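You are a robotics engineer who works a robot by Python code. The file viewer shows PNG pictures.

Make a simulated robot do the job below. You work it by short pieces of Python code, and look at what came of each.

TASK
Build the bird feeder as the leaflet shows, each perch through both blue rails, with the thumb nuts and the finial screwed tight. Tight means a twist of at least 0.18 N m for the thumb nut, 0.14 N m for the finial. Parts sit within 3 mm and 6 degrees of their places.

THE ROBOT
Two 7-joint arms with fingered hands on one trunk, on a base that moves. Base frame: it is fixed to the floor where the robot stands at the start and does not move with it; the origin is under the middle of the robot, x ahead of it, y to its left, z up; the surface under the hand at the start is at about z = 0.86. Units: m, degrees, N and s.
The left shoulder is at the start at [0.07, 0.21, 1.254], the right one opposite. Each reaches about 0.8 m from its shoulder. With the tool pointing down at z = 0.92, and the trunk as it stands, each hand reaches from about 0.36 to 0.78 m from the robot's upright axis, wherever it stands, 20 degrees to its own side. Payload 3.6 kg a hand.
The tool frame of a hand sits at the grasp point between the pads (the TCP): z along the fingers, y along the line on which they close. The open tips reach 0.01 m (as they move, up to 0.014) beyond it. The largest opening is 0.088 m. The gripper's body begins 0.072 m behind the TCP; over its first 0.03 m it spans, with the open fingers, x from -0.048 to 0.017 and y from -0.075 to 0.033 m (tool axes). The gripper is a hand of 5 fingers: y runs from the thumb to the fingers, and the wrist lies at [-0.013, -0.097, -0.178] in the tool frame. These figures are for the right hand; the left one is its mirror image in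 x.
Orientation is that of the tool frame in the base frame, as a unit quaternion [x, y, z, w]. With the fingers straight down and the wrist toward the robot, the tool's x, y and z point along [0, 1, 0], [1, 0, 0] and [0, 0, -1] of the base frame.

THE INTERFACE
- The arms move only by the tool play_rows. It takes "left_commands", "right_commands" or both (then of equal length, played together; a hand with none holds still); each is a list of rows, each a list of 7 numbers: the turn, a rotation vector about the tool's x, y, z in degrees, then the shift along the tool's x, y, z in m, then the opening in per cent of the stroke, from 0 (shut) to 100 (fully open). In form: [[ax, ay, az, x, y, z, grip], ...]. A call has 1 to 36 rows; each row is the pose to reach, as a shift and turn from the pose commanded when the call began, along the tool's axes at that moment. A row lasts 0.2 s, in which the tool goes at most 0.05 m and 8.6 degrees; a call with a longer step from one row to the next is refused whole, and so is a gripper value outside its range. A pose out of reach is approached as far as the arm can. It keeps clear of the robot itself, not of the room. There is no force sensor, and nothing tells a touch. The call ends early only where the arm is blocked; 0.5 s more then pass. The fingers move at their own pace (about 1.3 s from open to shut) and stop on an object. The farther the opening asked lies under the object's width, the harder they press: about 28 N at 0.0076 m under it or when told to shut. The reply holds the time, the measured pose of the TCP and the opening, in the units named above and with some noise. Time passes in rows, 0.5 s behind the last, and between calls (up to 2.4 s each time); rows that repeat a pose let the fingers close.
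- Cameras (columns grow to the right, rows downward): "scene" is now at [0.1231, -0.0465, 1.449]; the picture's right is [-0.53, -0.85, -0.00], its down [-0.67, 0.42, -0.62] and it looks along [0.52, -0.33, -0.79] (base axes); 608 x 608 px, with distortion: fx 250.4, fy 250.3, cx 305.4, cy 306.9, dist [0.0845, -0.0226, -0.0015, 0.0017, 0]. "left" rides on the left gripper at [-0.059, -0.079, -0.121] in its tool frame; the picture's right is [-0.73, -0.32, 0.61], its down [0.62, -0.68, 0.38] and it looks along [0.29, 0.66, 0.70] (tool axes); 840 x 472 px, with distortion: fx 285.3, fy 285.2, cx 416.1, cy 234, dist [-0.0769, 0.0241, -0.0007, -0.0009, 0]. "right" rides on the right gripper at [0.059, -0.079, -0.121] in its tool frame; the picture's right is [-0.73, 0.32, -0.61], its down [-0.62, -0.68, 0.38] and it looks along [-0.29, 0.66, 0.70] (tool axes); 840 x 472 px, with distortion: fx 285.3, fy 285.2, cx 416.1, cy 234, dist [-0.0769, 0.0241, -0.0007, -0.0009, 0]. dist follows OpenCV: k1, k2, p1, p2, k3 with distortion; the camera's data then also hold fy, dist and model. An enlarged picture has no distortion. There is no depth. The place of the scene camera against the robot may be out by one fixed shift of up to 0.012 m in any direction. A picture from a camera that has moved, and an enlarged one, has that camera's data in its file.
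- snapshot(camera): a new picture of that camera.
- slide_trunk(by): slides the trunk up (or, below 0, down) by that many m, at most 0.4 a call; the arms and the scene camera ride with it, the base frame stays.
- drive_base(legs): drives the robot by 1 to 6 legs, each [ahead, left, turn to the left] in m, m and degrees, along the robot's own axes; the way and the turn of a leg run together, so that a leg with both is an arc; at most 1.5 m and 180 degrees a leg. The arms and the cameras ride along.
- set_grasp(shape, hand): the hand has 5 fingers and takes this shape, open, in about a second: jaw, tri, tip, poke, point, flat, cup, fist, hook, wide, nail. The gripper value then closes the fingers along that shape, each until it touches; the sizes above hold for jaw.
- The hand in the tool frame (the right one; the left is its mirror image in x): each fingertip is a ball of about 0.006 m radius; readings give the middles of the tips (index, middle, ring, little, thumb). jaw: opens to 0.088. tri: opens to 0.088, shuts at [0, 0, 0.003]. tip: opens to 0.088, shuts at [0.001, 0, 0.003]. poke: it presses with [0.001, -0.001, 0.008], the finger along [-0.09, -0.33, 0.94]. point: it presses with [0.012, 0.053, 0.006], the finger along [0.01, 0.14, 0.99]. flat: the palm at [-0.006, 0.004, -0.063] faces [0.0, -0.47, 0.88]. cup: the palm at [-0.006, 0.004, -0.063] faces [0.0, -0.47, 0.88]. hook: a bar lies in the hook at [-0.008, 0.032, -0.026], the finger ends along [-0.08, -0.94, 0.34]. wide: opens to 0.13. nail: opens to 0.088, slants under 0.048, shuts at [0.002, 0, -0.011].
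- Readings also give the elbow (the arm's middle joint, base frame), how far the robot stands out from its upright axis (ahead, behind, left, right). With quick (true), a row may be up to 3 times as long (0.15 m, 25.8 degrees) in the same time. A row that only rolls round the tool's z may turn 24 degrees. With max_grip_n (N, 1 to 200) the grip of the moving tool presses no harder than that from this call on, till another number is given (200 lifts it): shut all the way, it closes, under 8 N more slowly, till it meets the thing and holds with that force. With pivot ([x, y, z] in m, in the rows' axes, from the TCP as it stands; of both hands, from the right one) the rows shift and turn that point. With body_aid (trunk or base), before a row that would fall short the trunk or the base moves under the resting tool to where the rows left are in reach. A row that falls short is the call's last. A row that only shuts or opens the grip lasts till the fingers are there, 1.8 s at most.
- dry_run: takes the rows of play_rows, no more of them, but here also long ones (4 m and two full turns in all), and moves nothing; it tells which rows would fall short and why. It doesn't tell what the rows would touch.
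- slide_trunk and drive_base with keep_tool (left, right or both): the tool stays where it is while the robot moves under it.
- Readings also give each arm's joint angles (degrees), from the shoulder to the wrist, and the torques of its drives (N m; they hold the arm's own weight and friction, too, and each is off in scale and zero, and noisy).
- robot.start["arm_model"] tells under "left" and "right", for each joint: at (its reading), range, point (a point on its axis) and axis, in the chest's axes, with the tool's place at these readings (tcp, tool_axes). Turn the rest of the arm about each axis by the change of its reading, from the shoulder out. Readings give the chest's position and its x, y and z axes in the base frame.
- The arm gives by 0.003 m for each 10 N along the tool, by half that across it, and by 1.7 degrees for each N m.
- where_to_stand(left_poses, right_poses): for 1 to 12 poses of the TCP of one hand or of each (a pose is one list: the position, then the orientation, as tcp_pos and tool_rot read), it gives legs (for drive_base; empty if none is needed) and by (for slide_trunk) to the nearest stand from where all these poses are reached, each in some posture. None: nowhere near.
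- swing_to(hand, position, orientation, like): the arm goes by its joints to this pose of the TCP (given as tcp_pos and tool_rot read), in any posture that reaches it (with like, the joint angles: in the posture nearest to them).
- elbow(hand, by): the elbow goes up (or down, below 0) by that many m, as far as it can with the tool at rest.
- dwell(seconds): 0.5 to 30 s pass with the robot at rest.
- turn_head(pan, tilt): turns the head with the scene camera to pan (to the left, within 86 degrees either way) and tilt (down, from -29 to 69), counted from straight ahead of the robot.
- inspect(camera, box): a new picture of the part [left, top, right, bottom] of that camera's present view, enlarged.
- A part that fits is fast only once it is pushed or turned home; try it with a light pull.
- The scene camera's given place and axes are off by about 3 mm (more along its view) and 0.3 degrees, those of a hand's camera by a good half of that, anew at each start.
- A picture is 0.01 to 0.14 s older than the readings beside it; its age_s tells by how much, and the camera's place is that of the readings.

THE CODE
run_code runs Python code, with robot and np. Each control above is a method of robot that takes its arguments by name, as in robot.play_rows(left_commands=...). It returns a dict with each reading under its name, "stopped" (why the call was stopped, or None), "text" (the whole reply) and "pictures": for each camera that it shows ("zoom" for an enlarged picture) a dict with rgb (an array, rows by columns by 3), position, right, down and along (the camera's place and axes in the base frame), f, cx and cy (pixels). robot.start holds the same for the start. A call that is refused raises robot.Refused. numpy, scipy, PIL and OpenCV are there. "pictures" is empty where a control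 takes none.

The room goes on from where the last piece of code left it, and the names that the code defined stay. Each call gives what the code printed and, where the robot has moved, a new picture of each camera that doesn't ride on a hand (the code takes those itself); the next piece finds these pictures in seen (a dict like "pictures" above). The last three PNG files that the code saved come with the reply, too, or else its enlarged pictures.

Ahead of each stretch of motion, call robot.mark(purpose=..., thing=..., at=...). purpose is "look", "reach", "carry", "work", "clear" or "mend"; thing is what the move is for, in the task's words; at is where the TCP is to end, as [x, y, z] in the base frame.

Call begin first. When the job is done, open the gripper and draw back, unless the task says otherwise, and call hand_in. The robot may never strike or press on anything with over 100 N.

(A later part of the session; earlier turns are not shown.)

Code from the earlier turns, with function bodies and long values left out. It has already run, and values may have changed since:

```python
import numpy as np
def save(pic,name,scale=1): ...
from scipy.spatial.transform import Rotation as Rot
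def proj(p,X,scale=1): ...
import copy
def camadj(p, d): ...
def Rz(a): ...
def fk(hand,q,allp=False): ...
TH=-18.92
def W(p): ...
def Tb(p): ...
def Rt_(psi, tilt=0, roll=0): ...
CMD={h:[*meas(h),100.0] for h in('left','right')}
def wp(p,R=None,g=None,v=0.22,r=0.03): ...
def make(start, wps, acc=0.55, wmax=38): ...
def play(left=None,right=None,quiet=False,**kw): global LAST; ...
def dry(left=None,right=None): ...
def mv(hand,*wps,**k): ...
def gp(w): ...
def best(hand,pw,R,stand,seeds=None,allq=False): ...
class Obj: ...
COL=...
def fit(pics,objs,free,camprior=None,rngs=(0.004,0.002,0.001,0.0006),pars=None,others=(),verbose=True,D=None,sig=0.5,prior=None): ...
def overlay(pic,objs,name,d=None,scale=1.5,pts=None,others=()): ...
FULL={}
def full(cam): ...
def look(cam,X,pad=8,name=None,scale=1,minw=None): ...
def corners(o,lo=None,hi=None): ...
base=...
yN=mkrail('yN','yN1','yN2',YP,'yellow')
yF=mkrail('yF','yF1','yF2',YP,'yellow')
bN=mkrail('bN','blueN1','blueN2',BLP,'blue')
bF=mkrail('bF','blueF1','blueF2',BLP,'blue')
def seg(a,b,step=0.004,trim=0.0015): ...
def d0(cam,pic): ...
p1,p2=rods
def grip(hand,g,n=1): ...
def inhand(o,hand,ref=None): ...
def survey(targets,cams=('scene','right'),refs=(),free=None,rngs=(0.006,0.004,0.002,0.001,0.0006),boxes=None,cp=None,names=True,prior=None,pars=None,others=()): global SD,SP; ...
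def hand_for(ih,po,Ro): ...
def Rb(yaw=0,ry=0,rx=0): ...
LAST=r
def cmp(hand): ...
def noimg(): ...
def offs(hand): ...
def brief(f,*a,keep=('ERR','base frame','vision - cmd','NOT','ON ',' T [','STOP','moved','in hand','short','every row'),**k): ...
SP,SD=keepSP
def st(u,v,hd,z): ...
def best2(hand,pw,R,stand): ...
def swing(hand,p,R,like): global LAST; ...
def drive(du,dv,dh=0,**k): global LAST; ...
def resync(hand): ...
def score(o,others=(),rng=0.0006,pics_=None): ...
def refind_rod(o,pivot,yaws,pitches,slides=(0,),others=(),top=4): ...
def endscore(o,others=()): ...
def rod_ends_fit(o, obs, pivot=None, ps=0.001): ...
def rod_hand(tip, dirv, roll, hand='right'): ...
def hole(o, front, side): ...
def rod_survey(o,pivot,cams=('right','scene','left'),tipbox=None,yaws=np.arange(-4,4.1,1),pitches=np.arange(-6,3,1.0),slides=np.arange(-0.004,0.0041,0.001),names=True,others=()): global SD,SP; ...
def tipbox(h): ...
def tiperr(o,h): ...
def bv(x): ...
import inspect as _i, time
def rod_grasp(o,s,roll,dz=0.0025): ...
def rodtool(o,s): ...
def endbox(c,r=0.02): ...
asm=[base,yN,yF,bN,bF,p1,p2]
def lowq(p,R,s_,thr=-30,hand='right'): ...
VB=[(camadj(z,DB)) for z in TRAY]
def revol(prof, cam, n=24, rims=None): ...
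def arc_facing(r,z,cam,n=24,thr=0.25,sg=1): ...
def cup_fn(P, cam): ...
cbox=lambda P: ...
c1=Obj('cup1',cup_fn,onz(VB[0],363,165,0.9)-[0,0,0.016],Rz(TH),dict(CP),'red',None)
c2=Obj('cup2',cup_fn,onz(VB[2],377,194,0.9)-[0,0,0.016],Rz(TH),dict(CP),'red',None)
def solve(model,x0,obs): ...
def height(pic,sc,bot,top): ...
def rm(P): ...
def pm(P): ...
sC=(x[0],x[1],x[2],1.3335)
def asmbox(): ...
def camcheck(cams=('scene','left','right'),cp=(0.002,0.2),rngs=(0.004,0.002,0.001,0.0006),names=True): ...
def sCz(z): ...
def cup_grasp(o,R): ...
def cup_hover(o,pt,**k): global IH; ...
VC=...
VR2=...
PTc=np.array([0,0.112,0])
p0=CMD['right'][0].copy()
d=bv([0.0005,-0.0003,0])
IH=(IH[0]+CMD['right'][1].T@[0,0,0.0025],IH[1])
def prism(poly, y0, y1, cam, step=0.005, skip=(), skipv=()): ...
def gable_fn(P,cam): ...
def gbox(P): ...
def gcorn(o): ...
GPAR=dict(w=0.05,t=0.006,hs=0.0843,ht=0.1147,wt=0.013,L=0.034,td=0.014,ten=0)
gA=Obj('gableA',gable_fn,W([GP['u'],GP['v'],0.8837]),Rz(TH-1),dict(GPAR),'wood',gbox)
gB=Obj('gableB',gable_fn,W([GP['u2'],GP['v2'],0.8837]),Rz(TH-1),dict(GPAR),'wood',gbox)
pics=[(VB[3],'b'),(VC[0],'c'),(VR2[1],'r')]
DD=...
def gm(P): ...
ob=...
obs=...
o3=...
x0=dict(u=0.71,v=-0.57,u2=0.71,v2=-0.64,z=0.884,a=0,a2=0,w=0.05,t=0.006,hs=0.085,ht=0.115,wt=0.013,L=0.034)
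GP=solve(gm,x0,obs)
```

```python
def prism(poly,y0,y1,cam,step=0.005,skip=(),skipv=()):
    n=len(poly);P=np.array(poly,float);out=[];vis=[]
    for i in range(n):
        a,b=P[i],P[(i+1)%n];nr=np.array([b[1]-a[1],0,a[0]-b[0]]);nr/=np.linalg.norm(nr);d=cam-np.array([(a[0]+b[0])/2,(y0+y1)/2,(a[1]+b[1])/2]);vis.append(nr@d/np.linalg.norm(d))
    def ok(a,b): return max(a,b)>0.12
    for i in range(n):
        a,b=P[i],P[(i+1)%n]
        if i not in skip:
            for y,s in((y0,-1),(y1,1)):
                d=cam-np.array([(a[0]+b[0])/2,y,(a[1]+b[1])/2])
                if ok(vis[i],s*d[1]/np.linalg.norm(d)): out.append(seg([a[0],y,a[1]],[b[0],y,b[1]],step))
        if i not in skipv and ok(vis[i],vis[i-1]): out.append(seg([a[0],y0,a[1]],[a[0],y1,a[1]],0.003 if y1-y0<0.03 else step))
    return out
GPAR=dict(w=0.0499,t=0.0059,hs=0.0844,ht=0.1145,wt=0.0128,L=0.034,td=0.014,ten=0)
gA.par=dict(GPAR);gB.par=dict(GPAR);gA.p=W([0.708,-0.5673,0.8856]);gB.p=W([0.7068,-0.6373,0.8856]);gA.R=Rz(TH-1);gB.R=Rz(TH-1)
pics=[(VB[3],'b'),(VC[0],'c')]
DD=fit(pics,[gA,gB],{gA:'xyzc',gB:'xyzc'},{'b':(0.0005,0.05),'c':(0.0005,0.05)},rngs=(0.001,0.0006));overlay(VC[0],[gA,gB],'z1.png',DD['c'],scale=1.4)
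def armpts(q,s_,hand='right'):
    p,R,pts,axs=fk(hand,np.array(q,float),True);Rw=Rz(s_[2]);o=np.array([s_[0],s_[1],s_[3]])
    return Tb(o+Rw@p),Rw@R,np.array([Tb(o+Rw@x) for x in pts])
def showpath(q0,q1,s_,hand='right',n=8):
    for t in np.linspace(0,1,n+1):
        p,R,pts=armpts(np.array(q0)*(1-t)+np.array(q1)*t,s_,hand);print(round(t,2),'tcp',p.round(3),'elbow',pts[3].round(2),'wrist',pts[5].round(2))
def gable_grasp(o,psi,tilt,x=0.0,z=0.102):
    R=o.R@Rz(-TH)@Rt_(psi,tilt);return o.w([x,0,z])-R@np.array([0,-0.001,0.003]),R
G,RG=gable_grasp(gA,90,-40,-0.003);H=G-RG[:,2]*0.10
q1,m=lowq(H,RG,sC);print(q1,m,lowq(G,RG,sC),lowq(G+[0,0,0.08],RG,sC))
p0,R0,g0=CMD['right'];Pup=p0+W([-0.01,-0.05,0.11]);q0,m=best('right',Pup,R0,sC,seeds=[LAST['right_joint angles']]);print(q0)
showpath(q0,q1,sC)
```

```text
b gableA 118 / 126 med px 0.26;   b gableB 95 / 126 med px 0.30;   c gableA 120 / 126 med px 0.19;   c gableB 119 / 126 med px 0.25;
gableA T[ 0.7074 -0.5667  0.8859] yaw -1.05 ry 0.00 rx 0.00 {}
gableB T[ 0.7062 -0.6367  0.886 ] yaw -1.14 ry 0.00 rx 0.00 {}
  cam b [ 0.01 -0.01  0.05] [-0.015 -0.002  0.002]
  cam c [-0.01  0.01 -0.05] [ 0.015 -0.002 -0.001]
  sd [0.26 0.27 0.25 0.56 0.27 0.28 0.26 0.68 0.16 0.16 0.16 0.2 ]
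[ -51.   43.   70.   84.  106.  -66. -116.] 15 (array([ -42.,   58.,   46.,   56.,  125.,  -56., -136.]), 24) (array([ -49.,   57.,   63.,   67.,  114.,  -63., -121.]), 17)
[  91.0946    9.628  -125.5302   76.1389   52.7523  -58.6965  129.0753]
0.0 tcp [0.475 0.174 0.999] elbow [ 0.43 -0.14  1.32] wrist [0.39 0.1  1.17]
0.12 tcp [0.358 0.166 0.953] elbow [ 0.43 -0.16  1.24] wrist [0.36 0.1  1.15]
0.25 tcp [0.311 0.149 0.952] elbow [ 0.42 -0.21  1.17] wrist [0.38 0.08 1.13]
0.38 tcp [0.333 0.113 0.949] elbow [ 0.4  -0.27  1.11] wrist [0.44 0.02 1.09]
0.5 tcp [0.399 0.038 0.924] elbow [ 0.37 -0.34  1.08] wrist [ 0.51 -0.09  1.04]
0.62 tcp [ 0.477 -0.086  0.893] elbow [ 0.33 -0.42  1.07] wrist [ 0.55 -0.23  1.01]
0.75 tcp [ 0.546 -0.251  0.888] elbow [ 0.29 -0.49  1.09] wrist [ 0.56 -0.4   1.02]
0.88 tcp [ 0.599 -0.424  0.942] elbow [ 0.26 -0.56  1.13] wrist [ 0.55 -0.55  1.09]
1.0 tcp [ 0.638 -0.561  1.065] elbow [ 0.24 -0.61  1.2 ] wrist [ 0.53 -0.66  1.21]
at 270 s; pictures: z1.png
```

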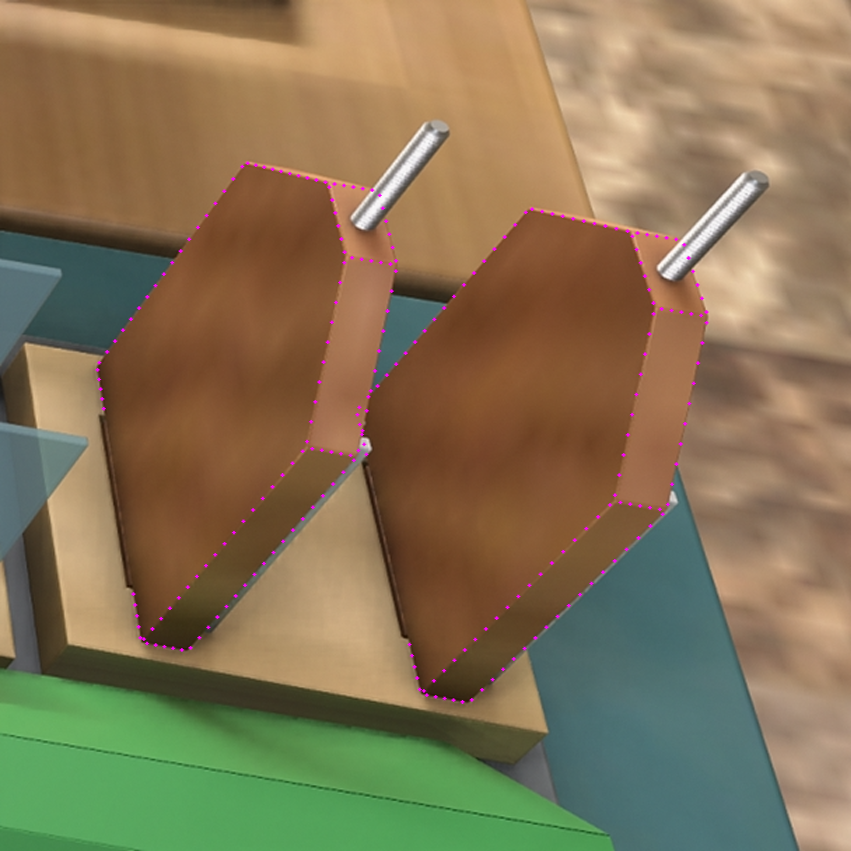

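```python
p0,R0,g0=CMD['right']
rel_=[(p0+[0,0,0.002],R0,g0),(p0+[0,0,0.003],R0,gp(0.048))];rel_+=make(rel_[-1],[wp(p0+W([0,-0.003,0.05]),g=gp(0.05),v=0.12)])
G,RG=gable_grasp(gA,90,-40,-0.003)
seq=make(rel_[-1],[wp(p0+W([0.0,-0.06,0.09]),Rt_(25,10),r=0.04),wp(W([0.58,-0.25,1.02]),Rt_(70,-25),gp(0.034),r=0.1),wp(G-RG[:,2]*0.095,RG,r=0.025),wp(G-RG[:,2]*0.04,v=0.1)])
print(len(rel_),len(seq));r=dry(right=rel_+seq+[(G,RG,gp(0.034)),(G+[0,0,0.06],RG,gp(0.034))])
```

```text
5 24
every row is in reach
right fingertips at the last pose, as now bent (base frame): [[0.485, -0.741, 1.043], [0.495, -0.745, 1.052], [0.462, -0.76, 1.106], [0.466, -0.763, 1.115], [0.473, -0.786, 1.048]]
at 270 s; pictures: scene
```

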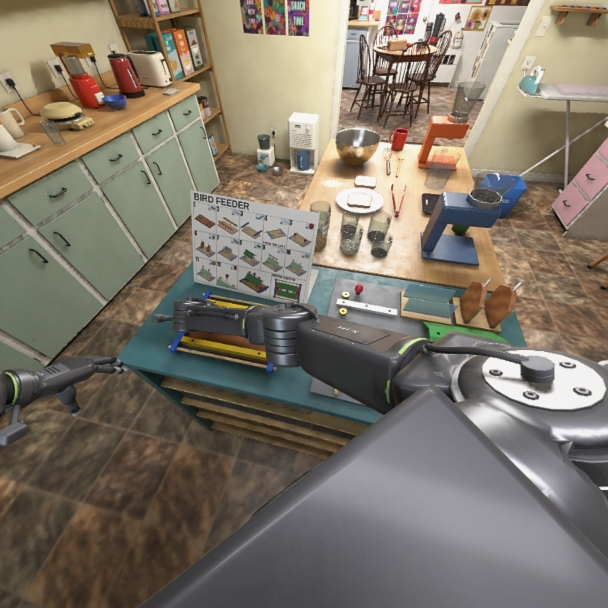

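```python
robot.mark(purpose='clear',thing='red cup',at=rel_[-1][0].tolist());play(right=rel_,quiet=True)
robot.mark(purpose='reach',thing='gable',at=G.tolist());play(right=seq)
CPS={'scene':(0.0005,0.05),'right':(0.001,0.1),'left':(0.001,0.1)}
brief(survey,[gA,gB,c2],cams=('right','scene','left'),refs=asm+[c1],free={c2:'xyz'},boxes={'scene':[np.vstack([gcorn(gA),gcorn(gB)]),asmbox()],'right':[gcorn(gA)],'left':[asmbox()]},rngs=(0.002,0.001,0.0006),cp=CPS,keep=('cup2 T','gableA T'));print(base.loc(c2.p)*1000);cmp('right')
asm=[base,yN,yF,bN,bF,p1,p2,c1,c2]
```

```text
t 277.3 stopped: None
  right T [ 0.678  -0.5661  1.0216] err mm [ 1.2 -0.9  0.7] deg [-0.    0.    0.12] open 0.0344 q [65.2, 109.2, -117.5, 70.2, 18.5, 43.5, 10.0] tq [-0.39, 8.61, 2.55, -2.19, 0.31, 0.22, 0.02]
gableA T[ 0.7074 -0.5667  0.8859] yaw -1.05 ry 0.00 rx 0.00 {}
cup2 T[0.4831 0.2244 0.8809] yaw 0.00 ry 0.00 rx 0.00 {}
[ -0.7811 111.6185   2.6091]
right vision - cmd [ 0.29 -1.97  1.09] [-0.14 -0.01 -0.03]
right vision - read [-0.88 -1.03  0.37] [-0.13 -0.02 -0.14]
at 277 s; pictures: scene, z1.png, z2.png, z3.png
```

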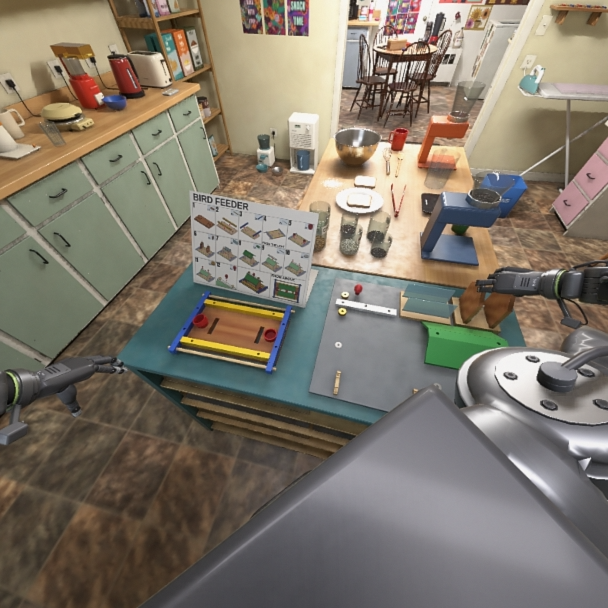

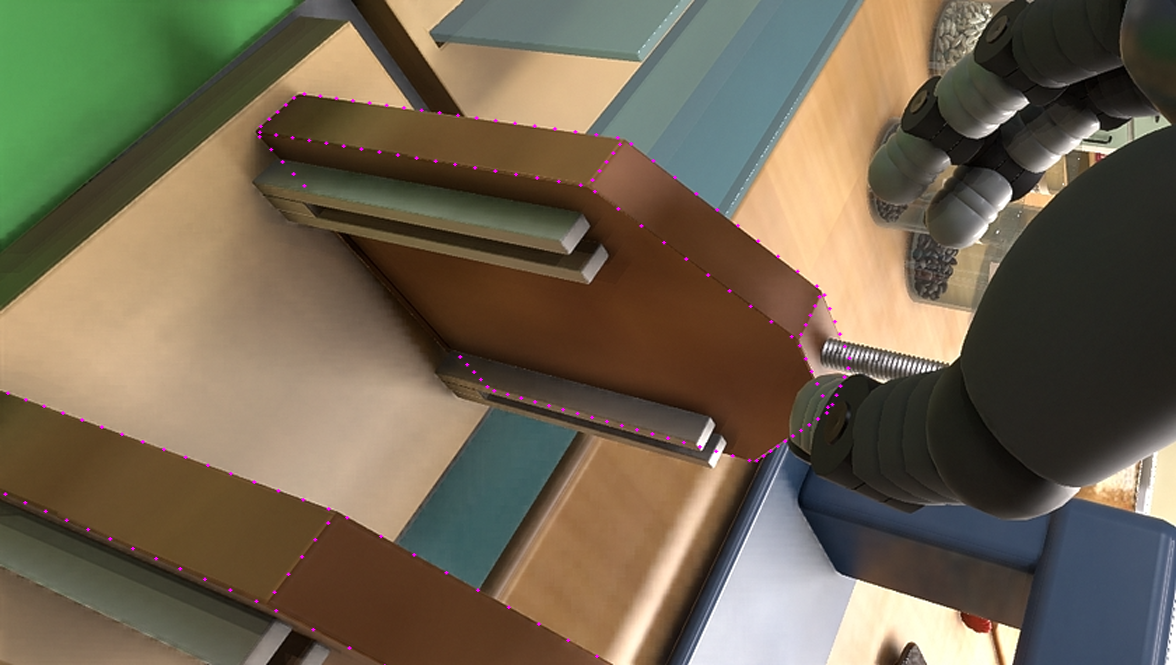

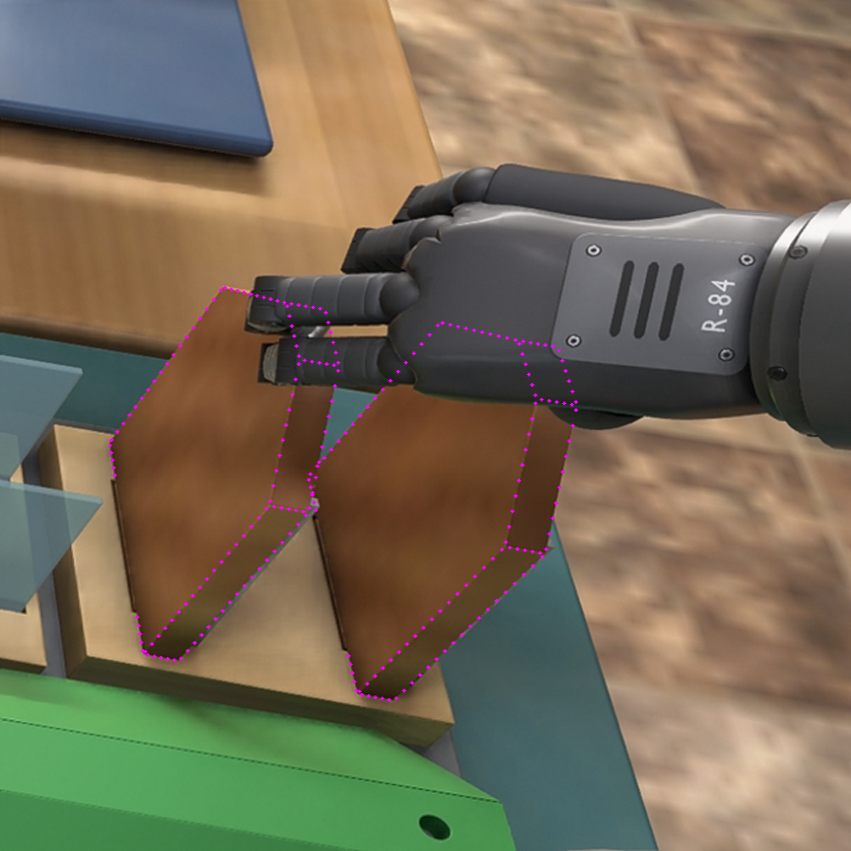

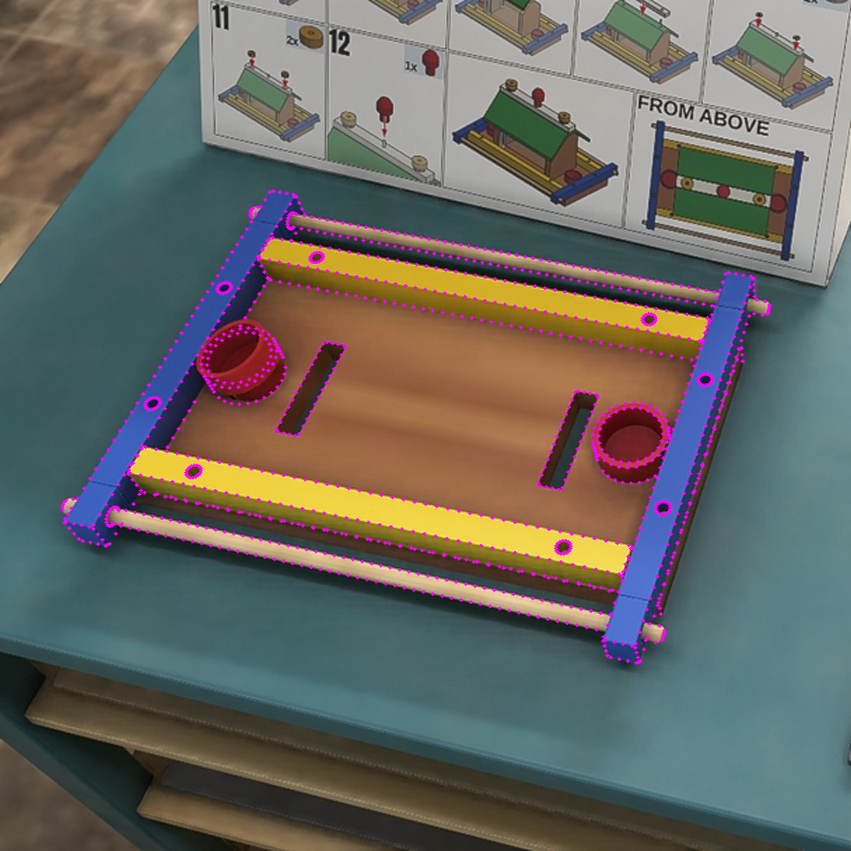

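```python
c2.p=base.w([0,0.112,0.006])
b=endbox(base.w([0,0.112,0.012]),0.035)
brief(survey,[c2],cams=('scene','left'),refs=asm[:-1],free={c2:'xyzab'},boxes={'scene':[b,asmbox()],'left':[b,asmbox()]},rngs=(0.004,0.003,0.002,0.001,0.0006),cp=CPS,keep=('cup2 T',),names=False);print(base.loc(c2.p)*1000)
overlay(SP[0][0],[c2,base,bN],'z1.png',SD['scene'],scale=1.4);overlay(SP[2][0],[c2,base,bN],'z2.png',SD['left'],scale=1.4);
```

```text
Traceback (most recent call last):
  File "code26", line 20, in survey
    try: D=fit(pics_,list(refs),{},cp,D=D,rngs=(0.003,0.0015),verbose=False,others=list(targets)+list(others))
           ~~~^^^^^^^^^^^^^^^^^^^^^^^^^^^^^^^^^^^^^^^^^^^^^^^^^^^^^^^^^^^^^^^^^^^^^^^^^^^^^^^^^^^^^^^^^^^^^^^^
  File "code17", line 124, in fit
    a0,b0=rs(x);f0=np.r_[a0,b0];J=np.stack([(np.concatenate(rs(x+1e-6*e))-f0)/1e-6 for e in np.eye(len(var))],1)
          ~~^^^
  File "code17", line 111, in rs
    po,dp,dc=unpack(x);out=[];pr_=[]
             ~~~~~~^^^
  File "code17", line 108, in unpack
    else: dc[a][b]+=v
          ~~^^^
KeyError: 'right'
at 277 s; pictures: 920_zoom.png, 922_zoom.png, 923_zoom.png
```

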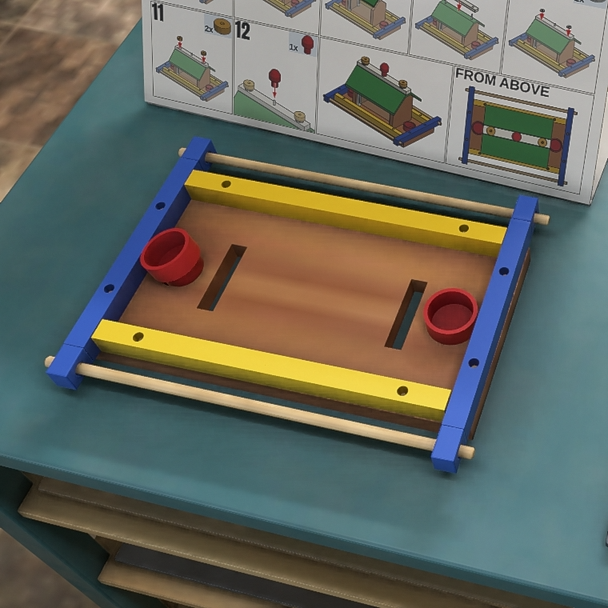

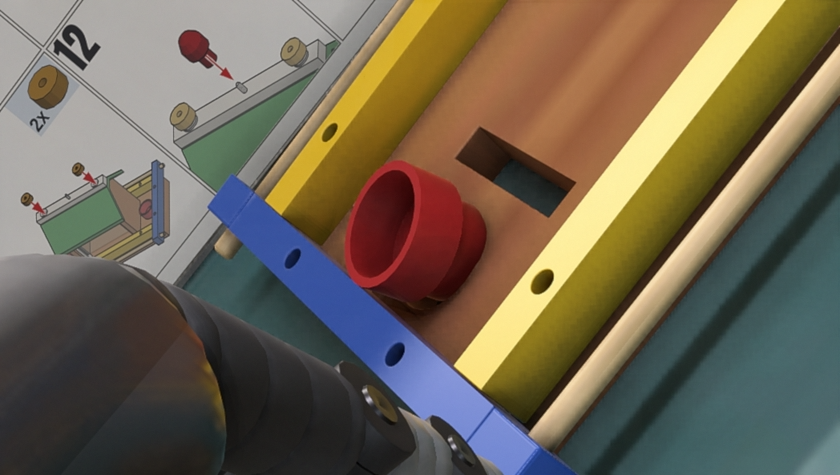

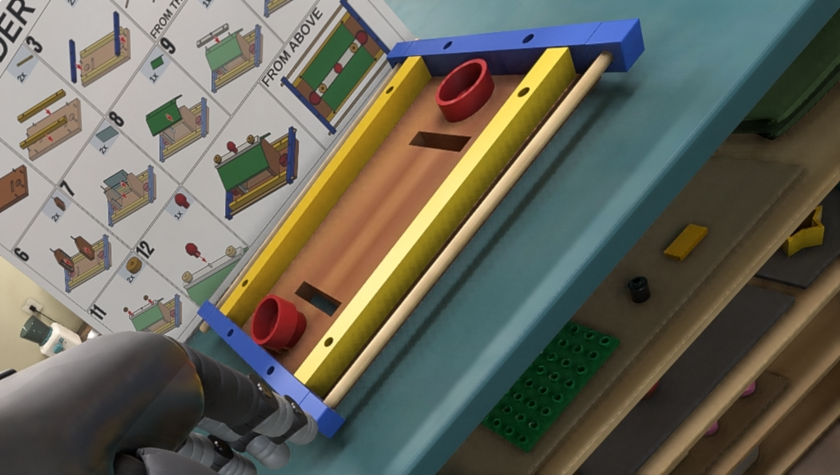

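```python
def CP_(cams): return {c:CPS[c] for c in cams}
def shots(cams,boxes,refs,others=()):
    global SP,SD
    SP=[];SD={}
    for c in cams:
        full(c)
        for b in boxes[c]:
            b=np.atleast_2d(b);b=b[(b-FULL[c]['position'])@FULL[c]['along']>0.02];z=look(c,b,pad=8 if c=='scene' else 14);SP.append((z,c))
        SD[c]=d0(c,z)
    try: SD=fit(SP,refs,{},CP_(cams),D=SD,rngs=(0.003,0.0015,0.0008),verbose=False,others=others)
    except ValueError: pass
shots(('scene','left'),{'scene':[b,asmbox()],'left':[b,asmbox()]},asm[:-1])
cands=[]
for ax in range(-30,1,5):
    for ay in(-10,-5,0,5,10):
        for dz in(0.008,0.011,0.014):
            for dv in(-0.002,0.001,0.004):
                for du in(-0.003,0,0.003):
                    q=copy.copy(c2);q.R=Rb(0,ay,ax);q.p=base.w([du,0.112+dv,dz]);cands.append((score(q,asm[:-1],0.001,[SP[0],SP[2]]),q))
cands.sort(key=lambda t:-t[0]);out=[]
for s_,q in cands[:6]:
    fit([SP[0],SP[2]],[q],{q:'xyzab'},D=SD,rngs=(0.002,0.001,0.0006),others=asm[:-1],verbose=False);out.append((score(q,asm[:-1],0.0005,[SP[0],SP[2]]),q))
s_,q=max(out,key=lambda t:t[0]);c2.p,c2.R=q.p,q.R;print(s_,c2,base.loc(c2.p)*1000,base.loc(c2.w([0,0,-0.014]))*1000)
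overlay(SP[0][0],[c2,base,bN],'z1.png',SD['scene'],scale=1.4);overlay(SP[2][0],[c2,base,bN],'z2.png',SD['left'],scale=1.4);
print(LAST['left_joint angles'],Tb(CMD['left'][0]),[(ps,best('left',c2.p+[0,0,0.012],Rt_(ps),sC)) for ps in(0,-15)])
```

```text
155.01003456151682 cup2 T[0.4835 0.2229 0.8888] yaw -0.09 ry 0.05 rx -15.53 [ -0.3408 110.1237  10.5701] [ -0.3531 106.3751  -2.9187]
[84.5, 56.6, -111.0, 97.0, 103.1, -30.6, -30.6] [0.2179 0.2694 1.0016] [(0, (None, -1)), (-15, (None, -1))]
at 277 s; pictures: z1.png, z2.png
```

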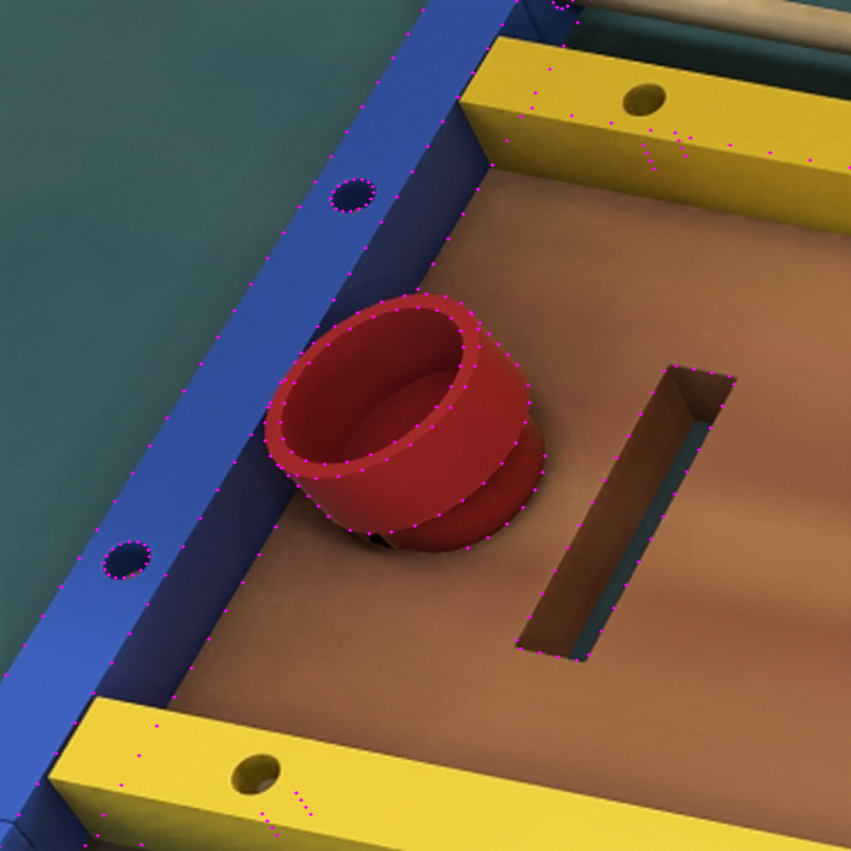

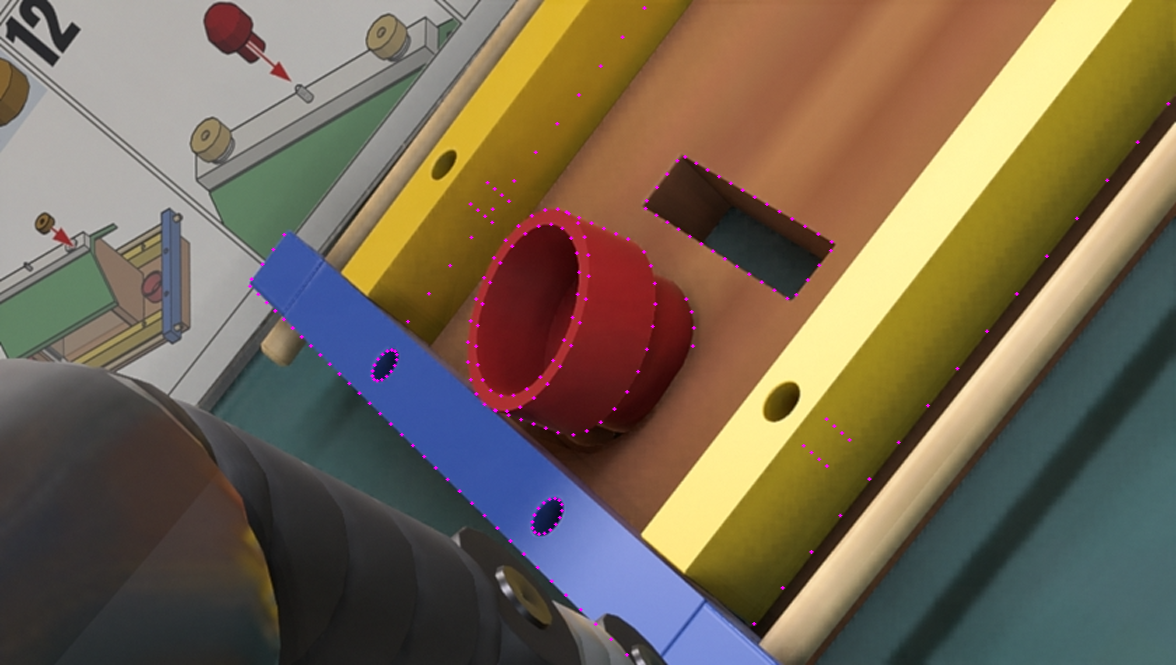

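```python
RGc=Rt_(8,13);Gc=c2.w([0,0,0.0100])-RGc[:,2]*0.003
seq=mv('right',wp(G-RG[:,2]*0.095,v=0.15,r=0.025),wp(W([0.58,-0.25,1.02]),Rt_(60,-15),gp(0.054),r=0.1),wp(Gc+W([0,-0.05,0.08]),RGc,r=0.04),wp(Gc+[0,0,0.028],v=0.1))
print(len(seq));r=dry(right=seq+[(Gc,RGc,gp(0.054))])
if 'every row' in r['text']:
    robot.mark(purpose='mend',thing='red cup',at=Gc.tolist());play(right=seq)
    brief(survey,[c2],cams=('right','left'),refs=asm[:-1],free={c2:'xyzab'},boxes={'right':[b],'left':[b,asmbox()]},rngs=(0.002,0.001,0.0006),cp=CP_(('right','left')),keep=('cup2 T',));cmp('right')
```

```text
24
every row is in reach
right fingertips at the last pose, as now bent (base frame): [[0.554, 0.059, 0.9], [0.552, 0.046, 0.897], [0.519, 0.027, 0.942], [0.516, 0.016, 0.944], [0.507, 0.061, 0.898]]
t 282.7 stopped: None
  right T [0.4844 0.2267 0.9287] err mm [ 0.7  1.8 -0.7] deg [-0.19 -0.   -0.19] open 0.0538 q [57.7, -3.1, -70.9, 40.0, 15.4, -62.9, 96.4] tq [22.29, -3.94, 1.72, 2.19, -0.27, 0.13, 0.1]
cup2 T[0.4836 0.223  0.8887] yaw -0.09 ry 0.25 rx -15.19 {}
right vision - cmd [ 0.68  0.56 -0.81] [-0.16 -0.02 -0.21]
right vision - read [-0.05 -1.21 -0.12] [ 0.03 -0.02 -0.01]
at 283 s; pictures: scene, z1.png, z2.png, z3.png
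```

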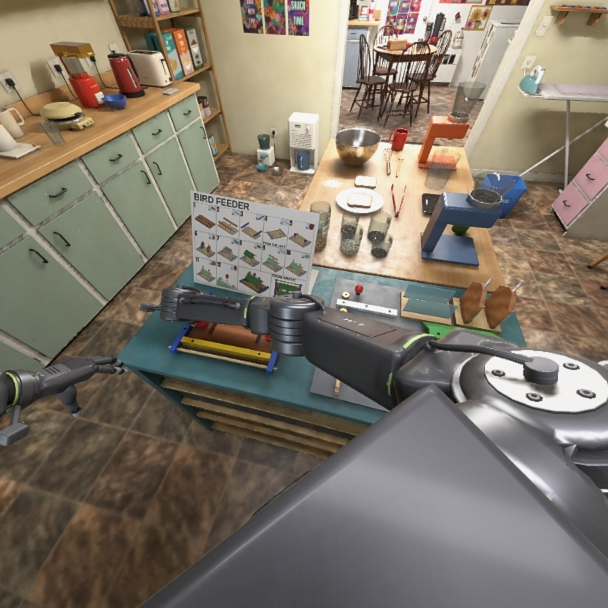

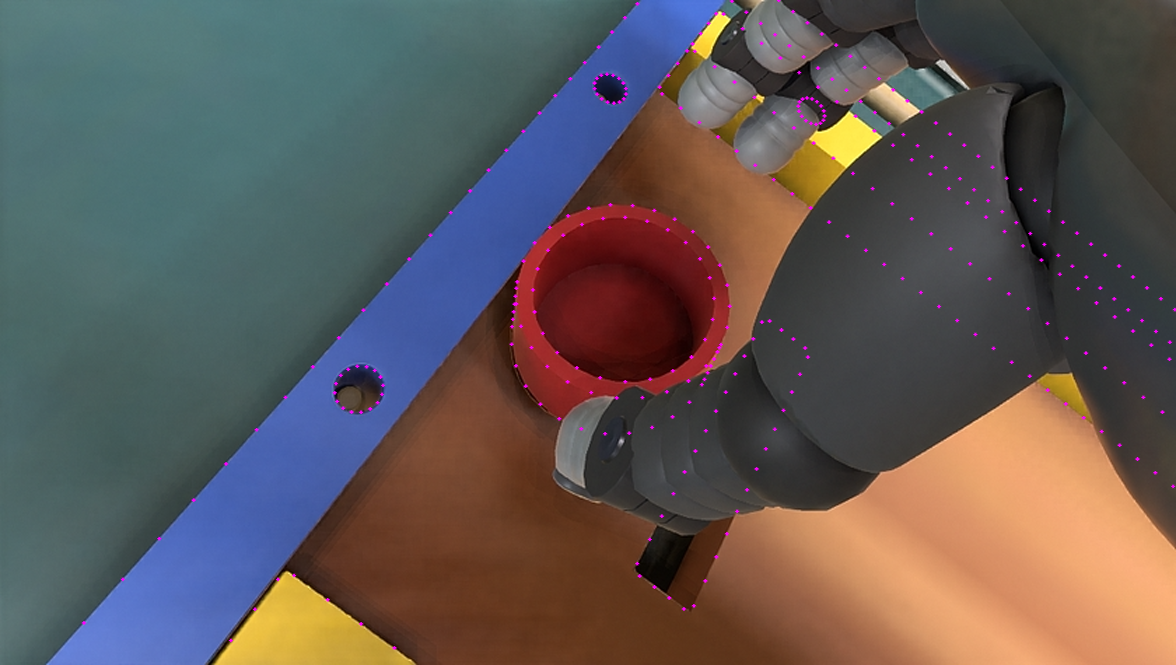

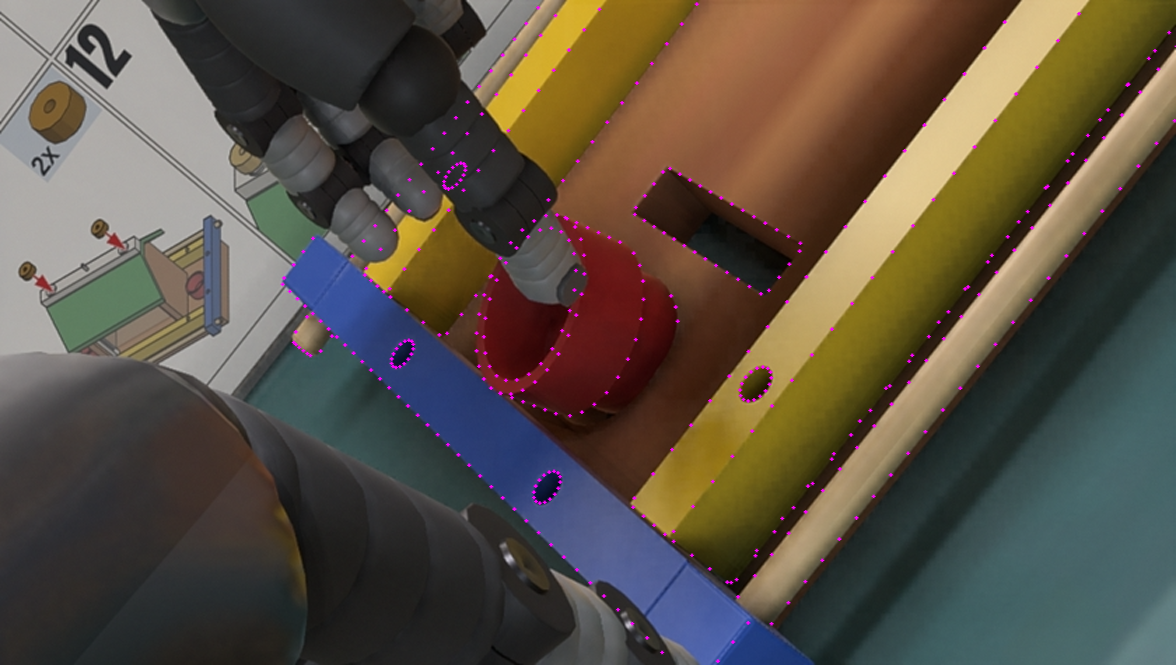

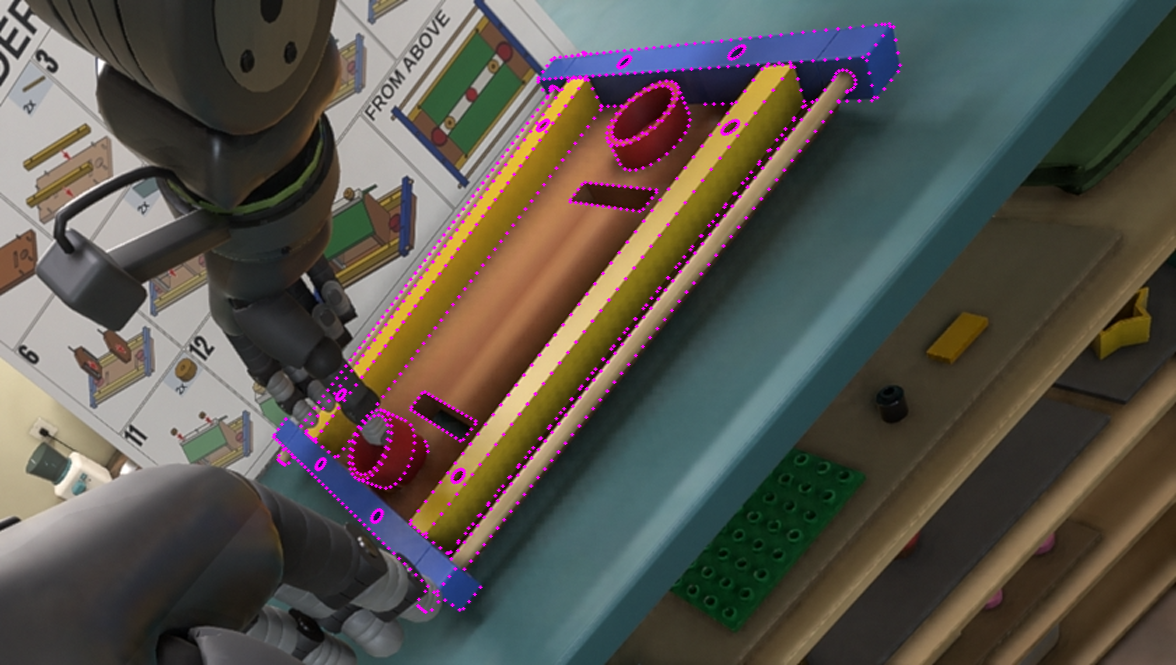

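```python
of=offs('right');Gc=c2.w([0,0,0.009])-RGc[:,2]*0.003-of*0.7
play(right=mv('right',wp(Gc,RGc,v=0.06))+[(Gc,RGc,gp(0.02))],max_grip_n=5);print(LAST['right_fingertips'])
IH=inhand(c2,'right',ref=(Gc+of*0.7,RGc));Rc=Rb(0)
P,R=hand_for(IH,base.w(PTc+[0,-0.001,0.0175]),Rc)
Rm=Rot.from_rotvec(0.5*Rot.from_matrix(R@RGc.T).as_rotvec()).as_matrix()@RGc
play(right=mv('right',wp(Gc+W([0,-0.002,0.005]),Rm,v=0.02,r=0.002),wp(P,R,v=0.02),wmax=14));x=brief(cup_hover,c2,PTc,keep=('ERR','in hand',' T['));noimg()
```

```text
t 285.8 stopped: None
  right T [0.4841 0.2243 0.9016] err mm [ 0.8 -0.   0.8] deg [-0.25 -0.11 -0.11] open 0.0327 q [58.1, -6.3, -75.8, 31.2, 18.0, -56.5, 98.3] tq [19.95, -3.9, 1.47, 2.52, -0.14, 0.02, 0.03]
[[0.0072, 0.0227, 0.0035], [-0.007, 0.0219, 0.0037], [-0.0213, -0.0054, -0.0526], [-0.0302, -0.0067, -0.0582], [-0.0001, -0.0245, 0.0032]]
cup2 in hand [-4.2 -0.4 10.9] [ -7.94  -1.57 -28.06]
t 288.5 stopped: None
  right T [0.4842 0.2215 0.9071] err mm [ 0.3 -0.9 -0.3] deg [ 0.1   0.1  -0.09] open 0.0327 q [53.5, 6.1, -78.7, 51.8, 8.3, -51.8, 117.1] tq [21.16, -2.75, 2.83, 2.06, -0.29, 0.14, -0.03]
cup2 T[0.4832 0.2229 0.896 ] yaw -0.11 ry -0.95 rx 2.52 {}
cup1 T[0.4842 0.0011 0.8785] yaw 0.00 ry 0.00 rx 0.00 {}
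cup2 T[0.4832 0.2229 0.896 ] yaw -0.11 ry -0.95 rx 2.52 {}
cup2 in hand [-4.8 -1.2 10.3] [ -7.51  -2.41 -25.56]
ERR shoulder, foot [[-0.71, -1.91, 17.75], [-0.48, -1.3, 3.77]]
at 289 s; pictures: scene, z2.png, z3.png, z1.png
```

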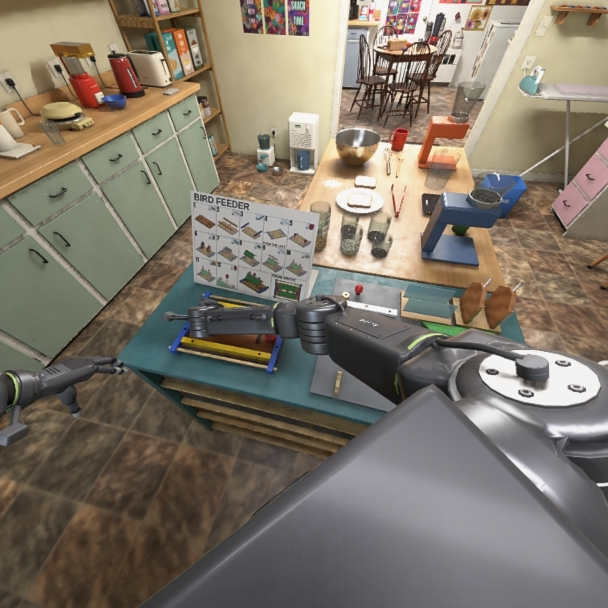

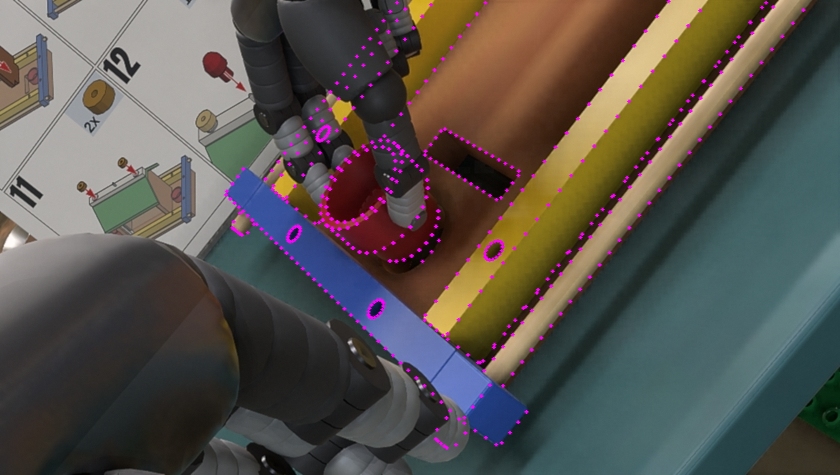

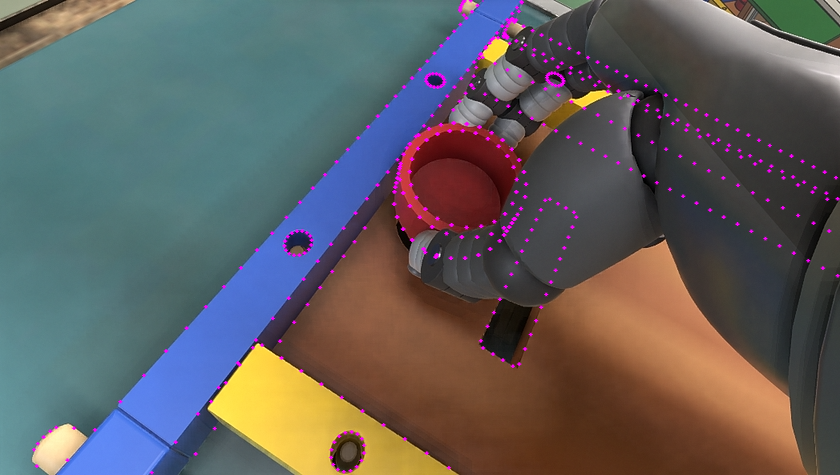

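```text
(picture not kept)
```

```python
P,R=hand_for(IH,base.w(PTc+[0,0,0.0155]),Rc)
play(right=mv('right',wp(P,R,v=0.01,r=0),wp(P-[0,0,0.005],v=0.012,r=0),wp(P-[0,0,0.0152],v=0.025),wmax=8),quiet=True)
robot.mark(purpose='clear',thing='red cup',at=(P+[0,0,0.04]).tolist())
play(right=grip('right',gp(0.054),1))
c2.p=base.w(PTc);c2.R=Rb(0)
brief(survey,[c2],cams=('right','left'),refs=asm[:-1],free={c2:'xyzab'},boxes={'right':[b],'left':[b,asmbox()]},rngs=(0.003,0.002,0.001,0.0006),cp=CP_(('right','left')),keep=('cup2 T',));print(base.loc(c2.p)*1000)
```

```text
t 292.4 stopped: None
  right T [0.485  0.2249 0.8898] err mm [ 0.1  0.1 -0.1] deg [-0.14 -0.13 -0.13] open 0.0563 q [53.7, 1.9, -78.3, 42.9, 10.5, -48.7, 113.6] tq [18.45, -2.76, 1.77, 2.32, -0.06, 0.08, 0.03]
cup2 T[0.4831 0.2256 0.8784] yaw -0.09 ry 0.15 rx 0.02 {}
[ -0.7395 112.7712   0.1002]
at 292 s; pictures: scene, z1.png, z2.png, z3.png
```

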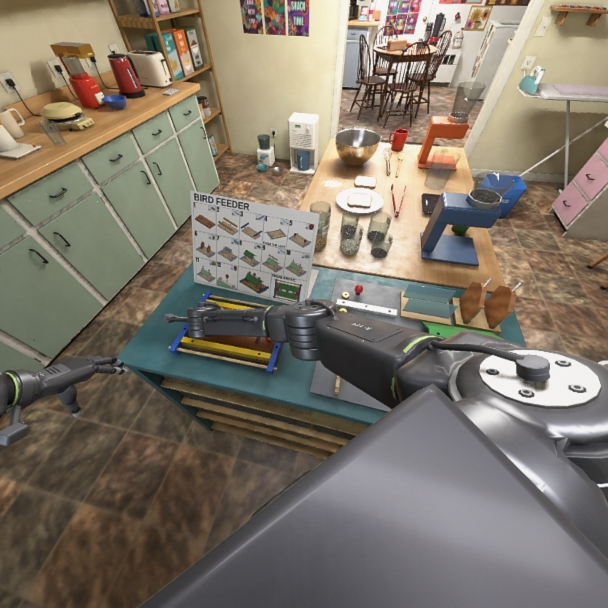

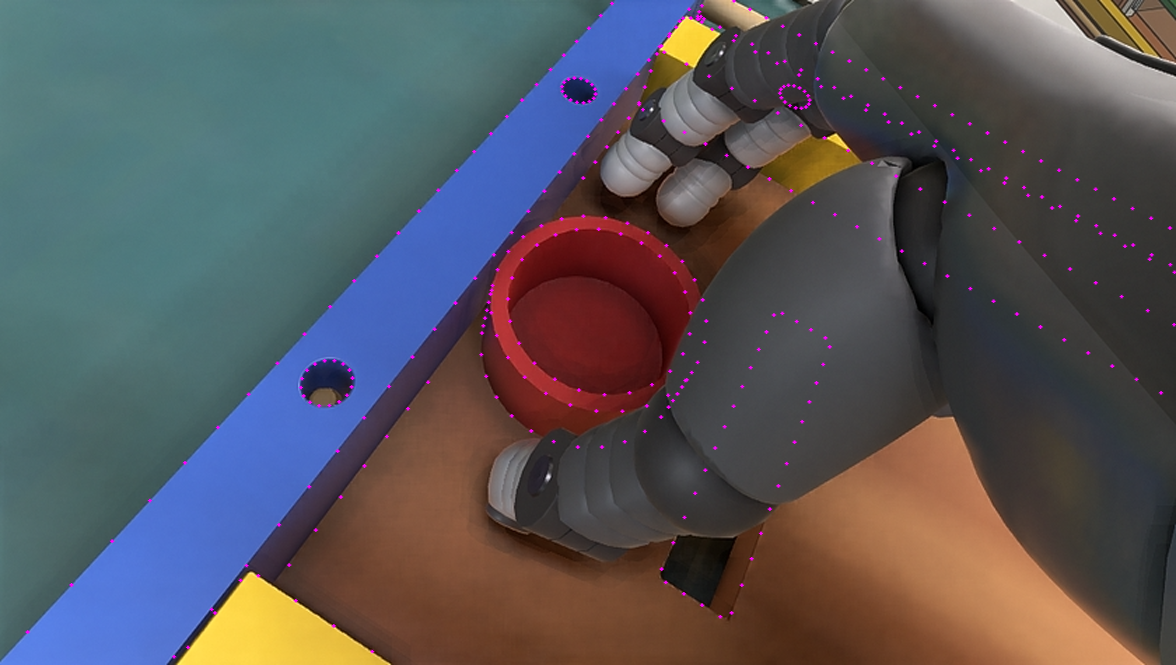

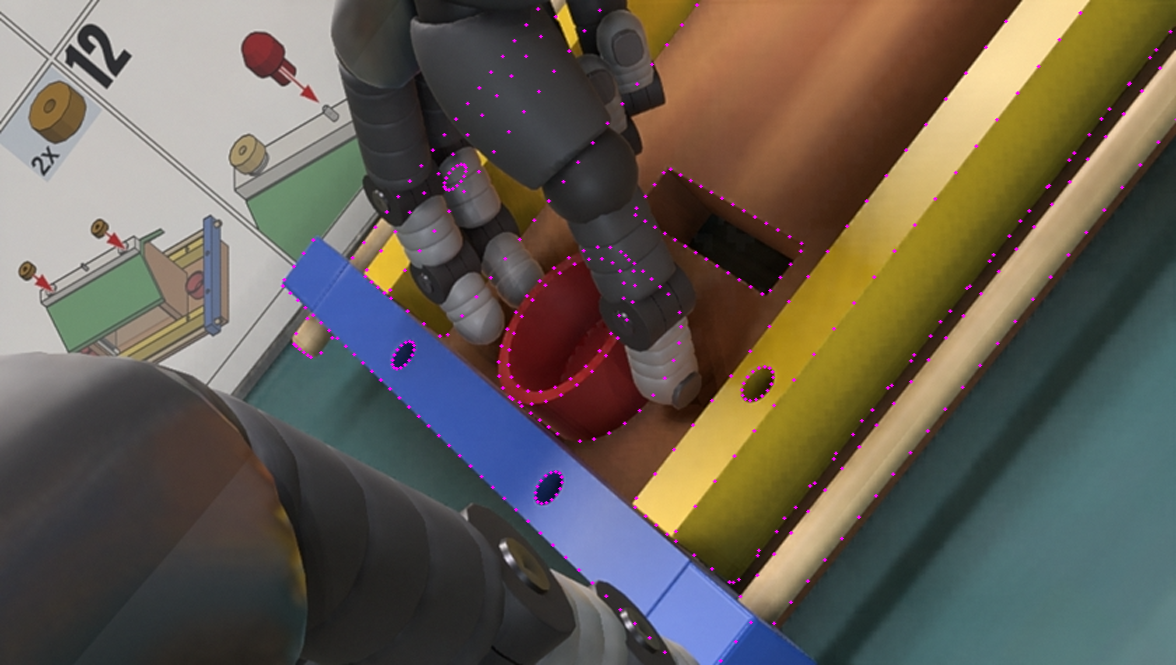

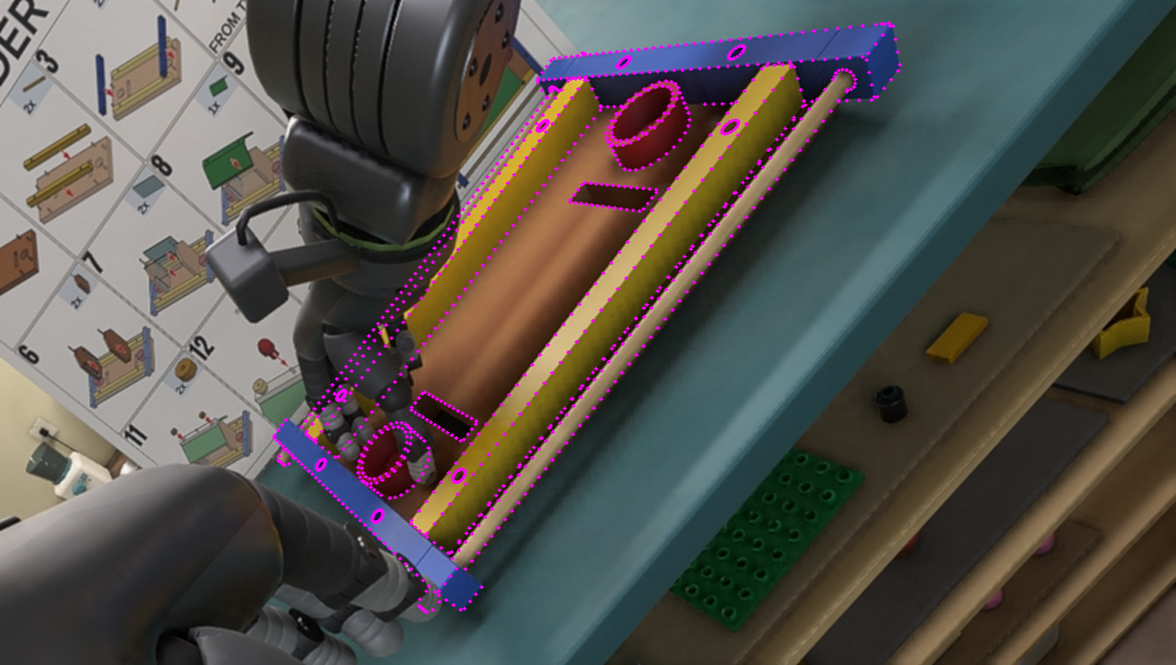

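```python
p0,R0,g0=CMD['right']
up=mv('right',wp(p0+W([0,-0.005,0.05]),v=0.12))
G,RG=gable_grasp(gA,90,-40,-0.003)
seq=mv('right',wp(p0+W([0,-0.005,0.05]),v=0.12,r=0.015),wp(p0+W([0.0,-0.07,0.095]),Rt_(25,15),r=0.04),wp(W([0.58,-0.25,1.02]),Rt_(70,-25),gp(0.034),r=0.1),wp(G-RG[:,2]*0.095,RG,r=0.025),wp(G-RG[:,2]*0.03,v=0.1))
r=dry(right=seq)
if 'every row' in r['text']:
    robot.mark(purpose='reach',thing='gable',at=G.tolist());play(right=seq)
    brief(survey,[gA,gB,c2],cams=('right','scene','left'),refs=asm[:-1],free={c2:'xyz'},boxes={'scene':[np.vstack([gcorn(gA),gcorn(gB)]),asmbox()],'right':[gcorn(gA)],'left':[asmbox()]},rngs=(0.002,0.001,0.0006),cp=CPS,keep=('cup2 T','gableA T'));print(base.loc(c2.p)*1000);cmp('right')
    VG=[(camadj(p,SD[c])) for p,c in SP]
```

```text
every row is in reach
right fingertips at the last pose, as now bent (base frame): [[0.47, -0.724, 1.006], [0.482, -0.725, 1.015], [0.448, -0.757, 1.063], [0.452, -0.76, 1.073], [0.453, -0.789, 1.011]]
t 298.9 stopped: None
  right T [ 0.6841 -0.5669  1.0121] err mm [ 0.9 -1.7 -1.1] deg [-0.05  0.11 -0.14] open 0.0335 q [61.7, 105.8, -118.4, 67.2, 24.9, 45.0, 6.7] tq [-0.74, 11.05, 2.78, -2.06, 0.23, 0.18, 0.02]
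gableA T[ 0.7074 -0.5667  0.8859] yaw -1.05 ry 0.00 rx 0.00 {}
cup2 T[0.4827 0.2257 0.8785] yaw -0.09 ry 0.15 rx 0.02 {}
[ -1.1239 112.9431   0.2211]
right vision - cmd [ 0.15 -2.17 -1.73] [-0.06  0.23 -0.19]
right vision - read [-0.7  -0.49 -0.61] [-0.01  0.12 -0.05]
at 299 s; pictures: scene, z1.png, z2.png, z3.png
```

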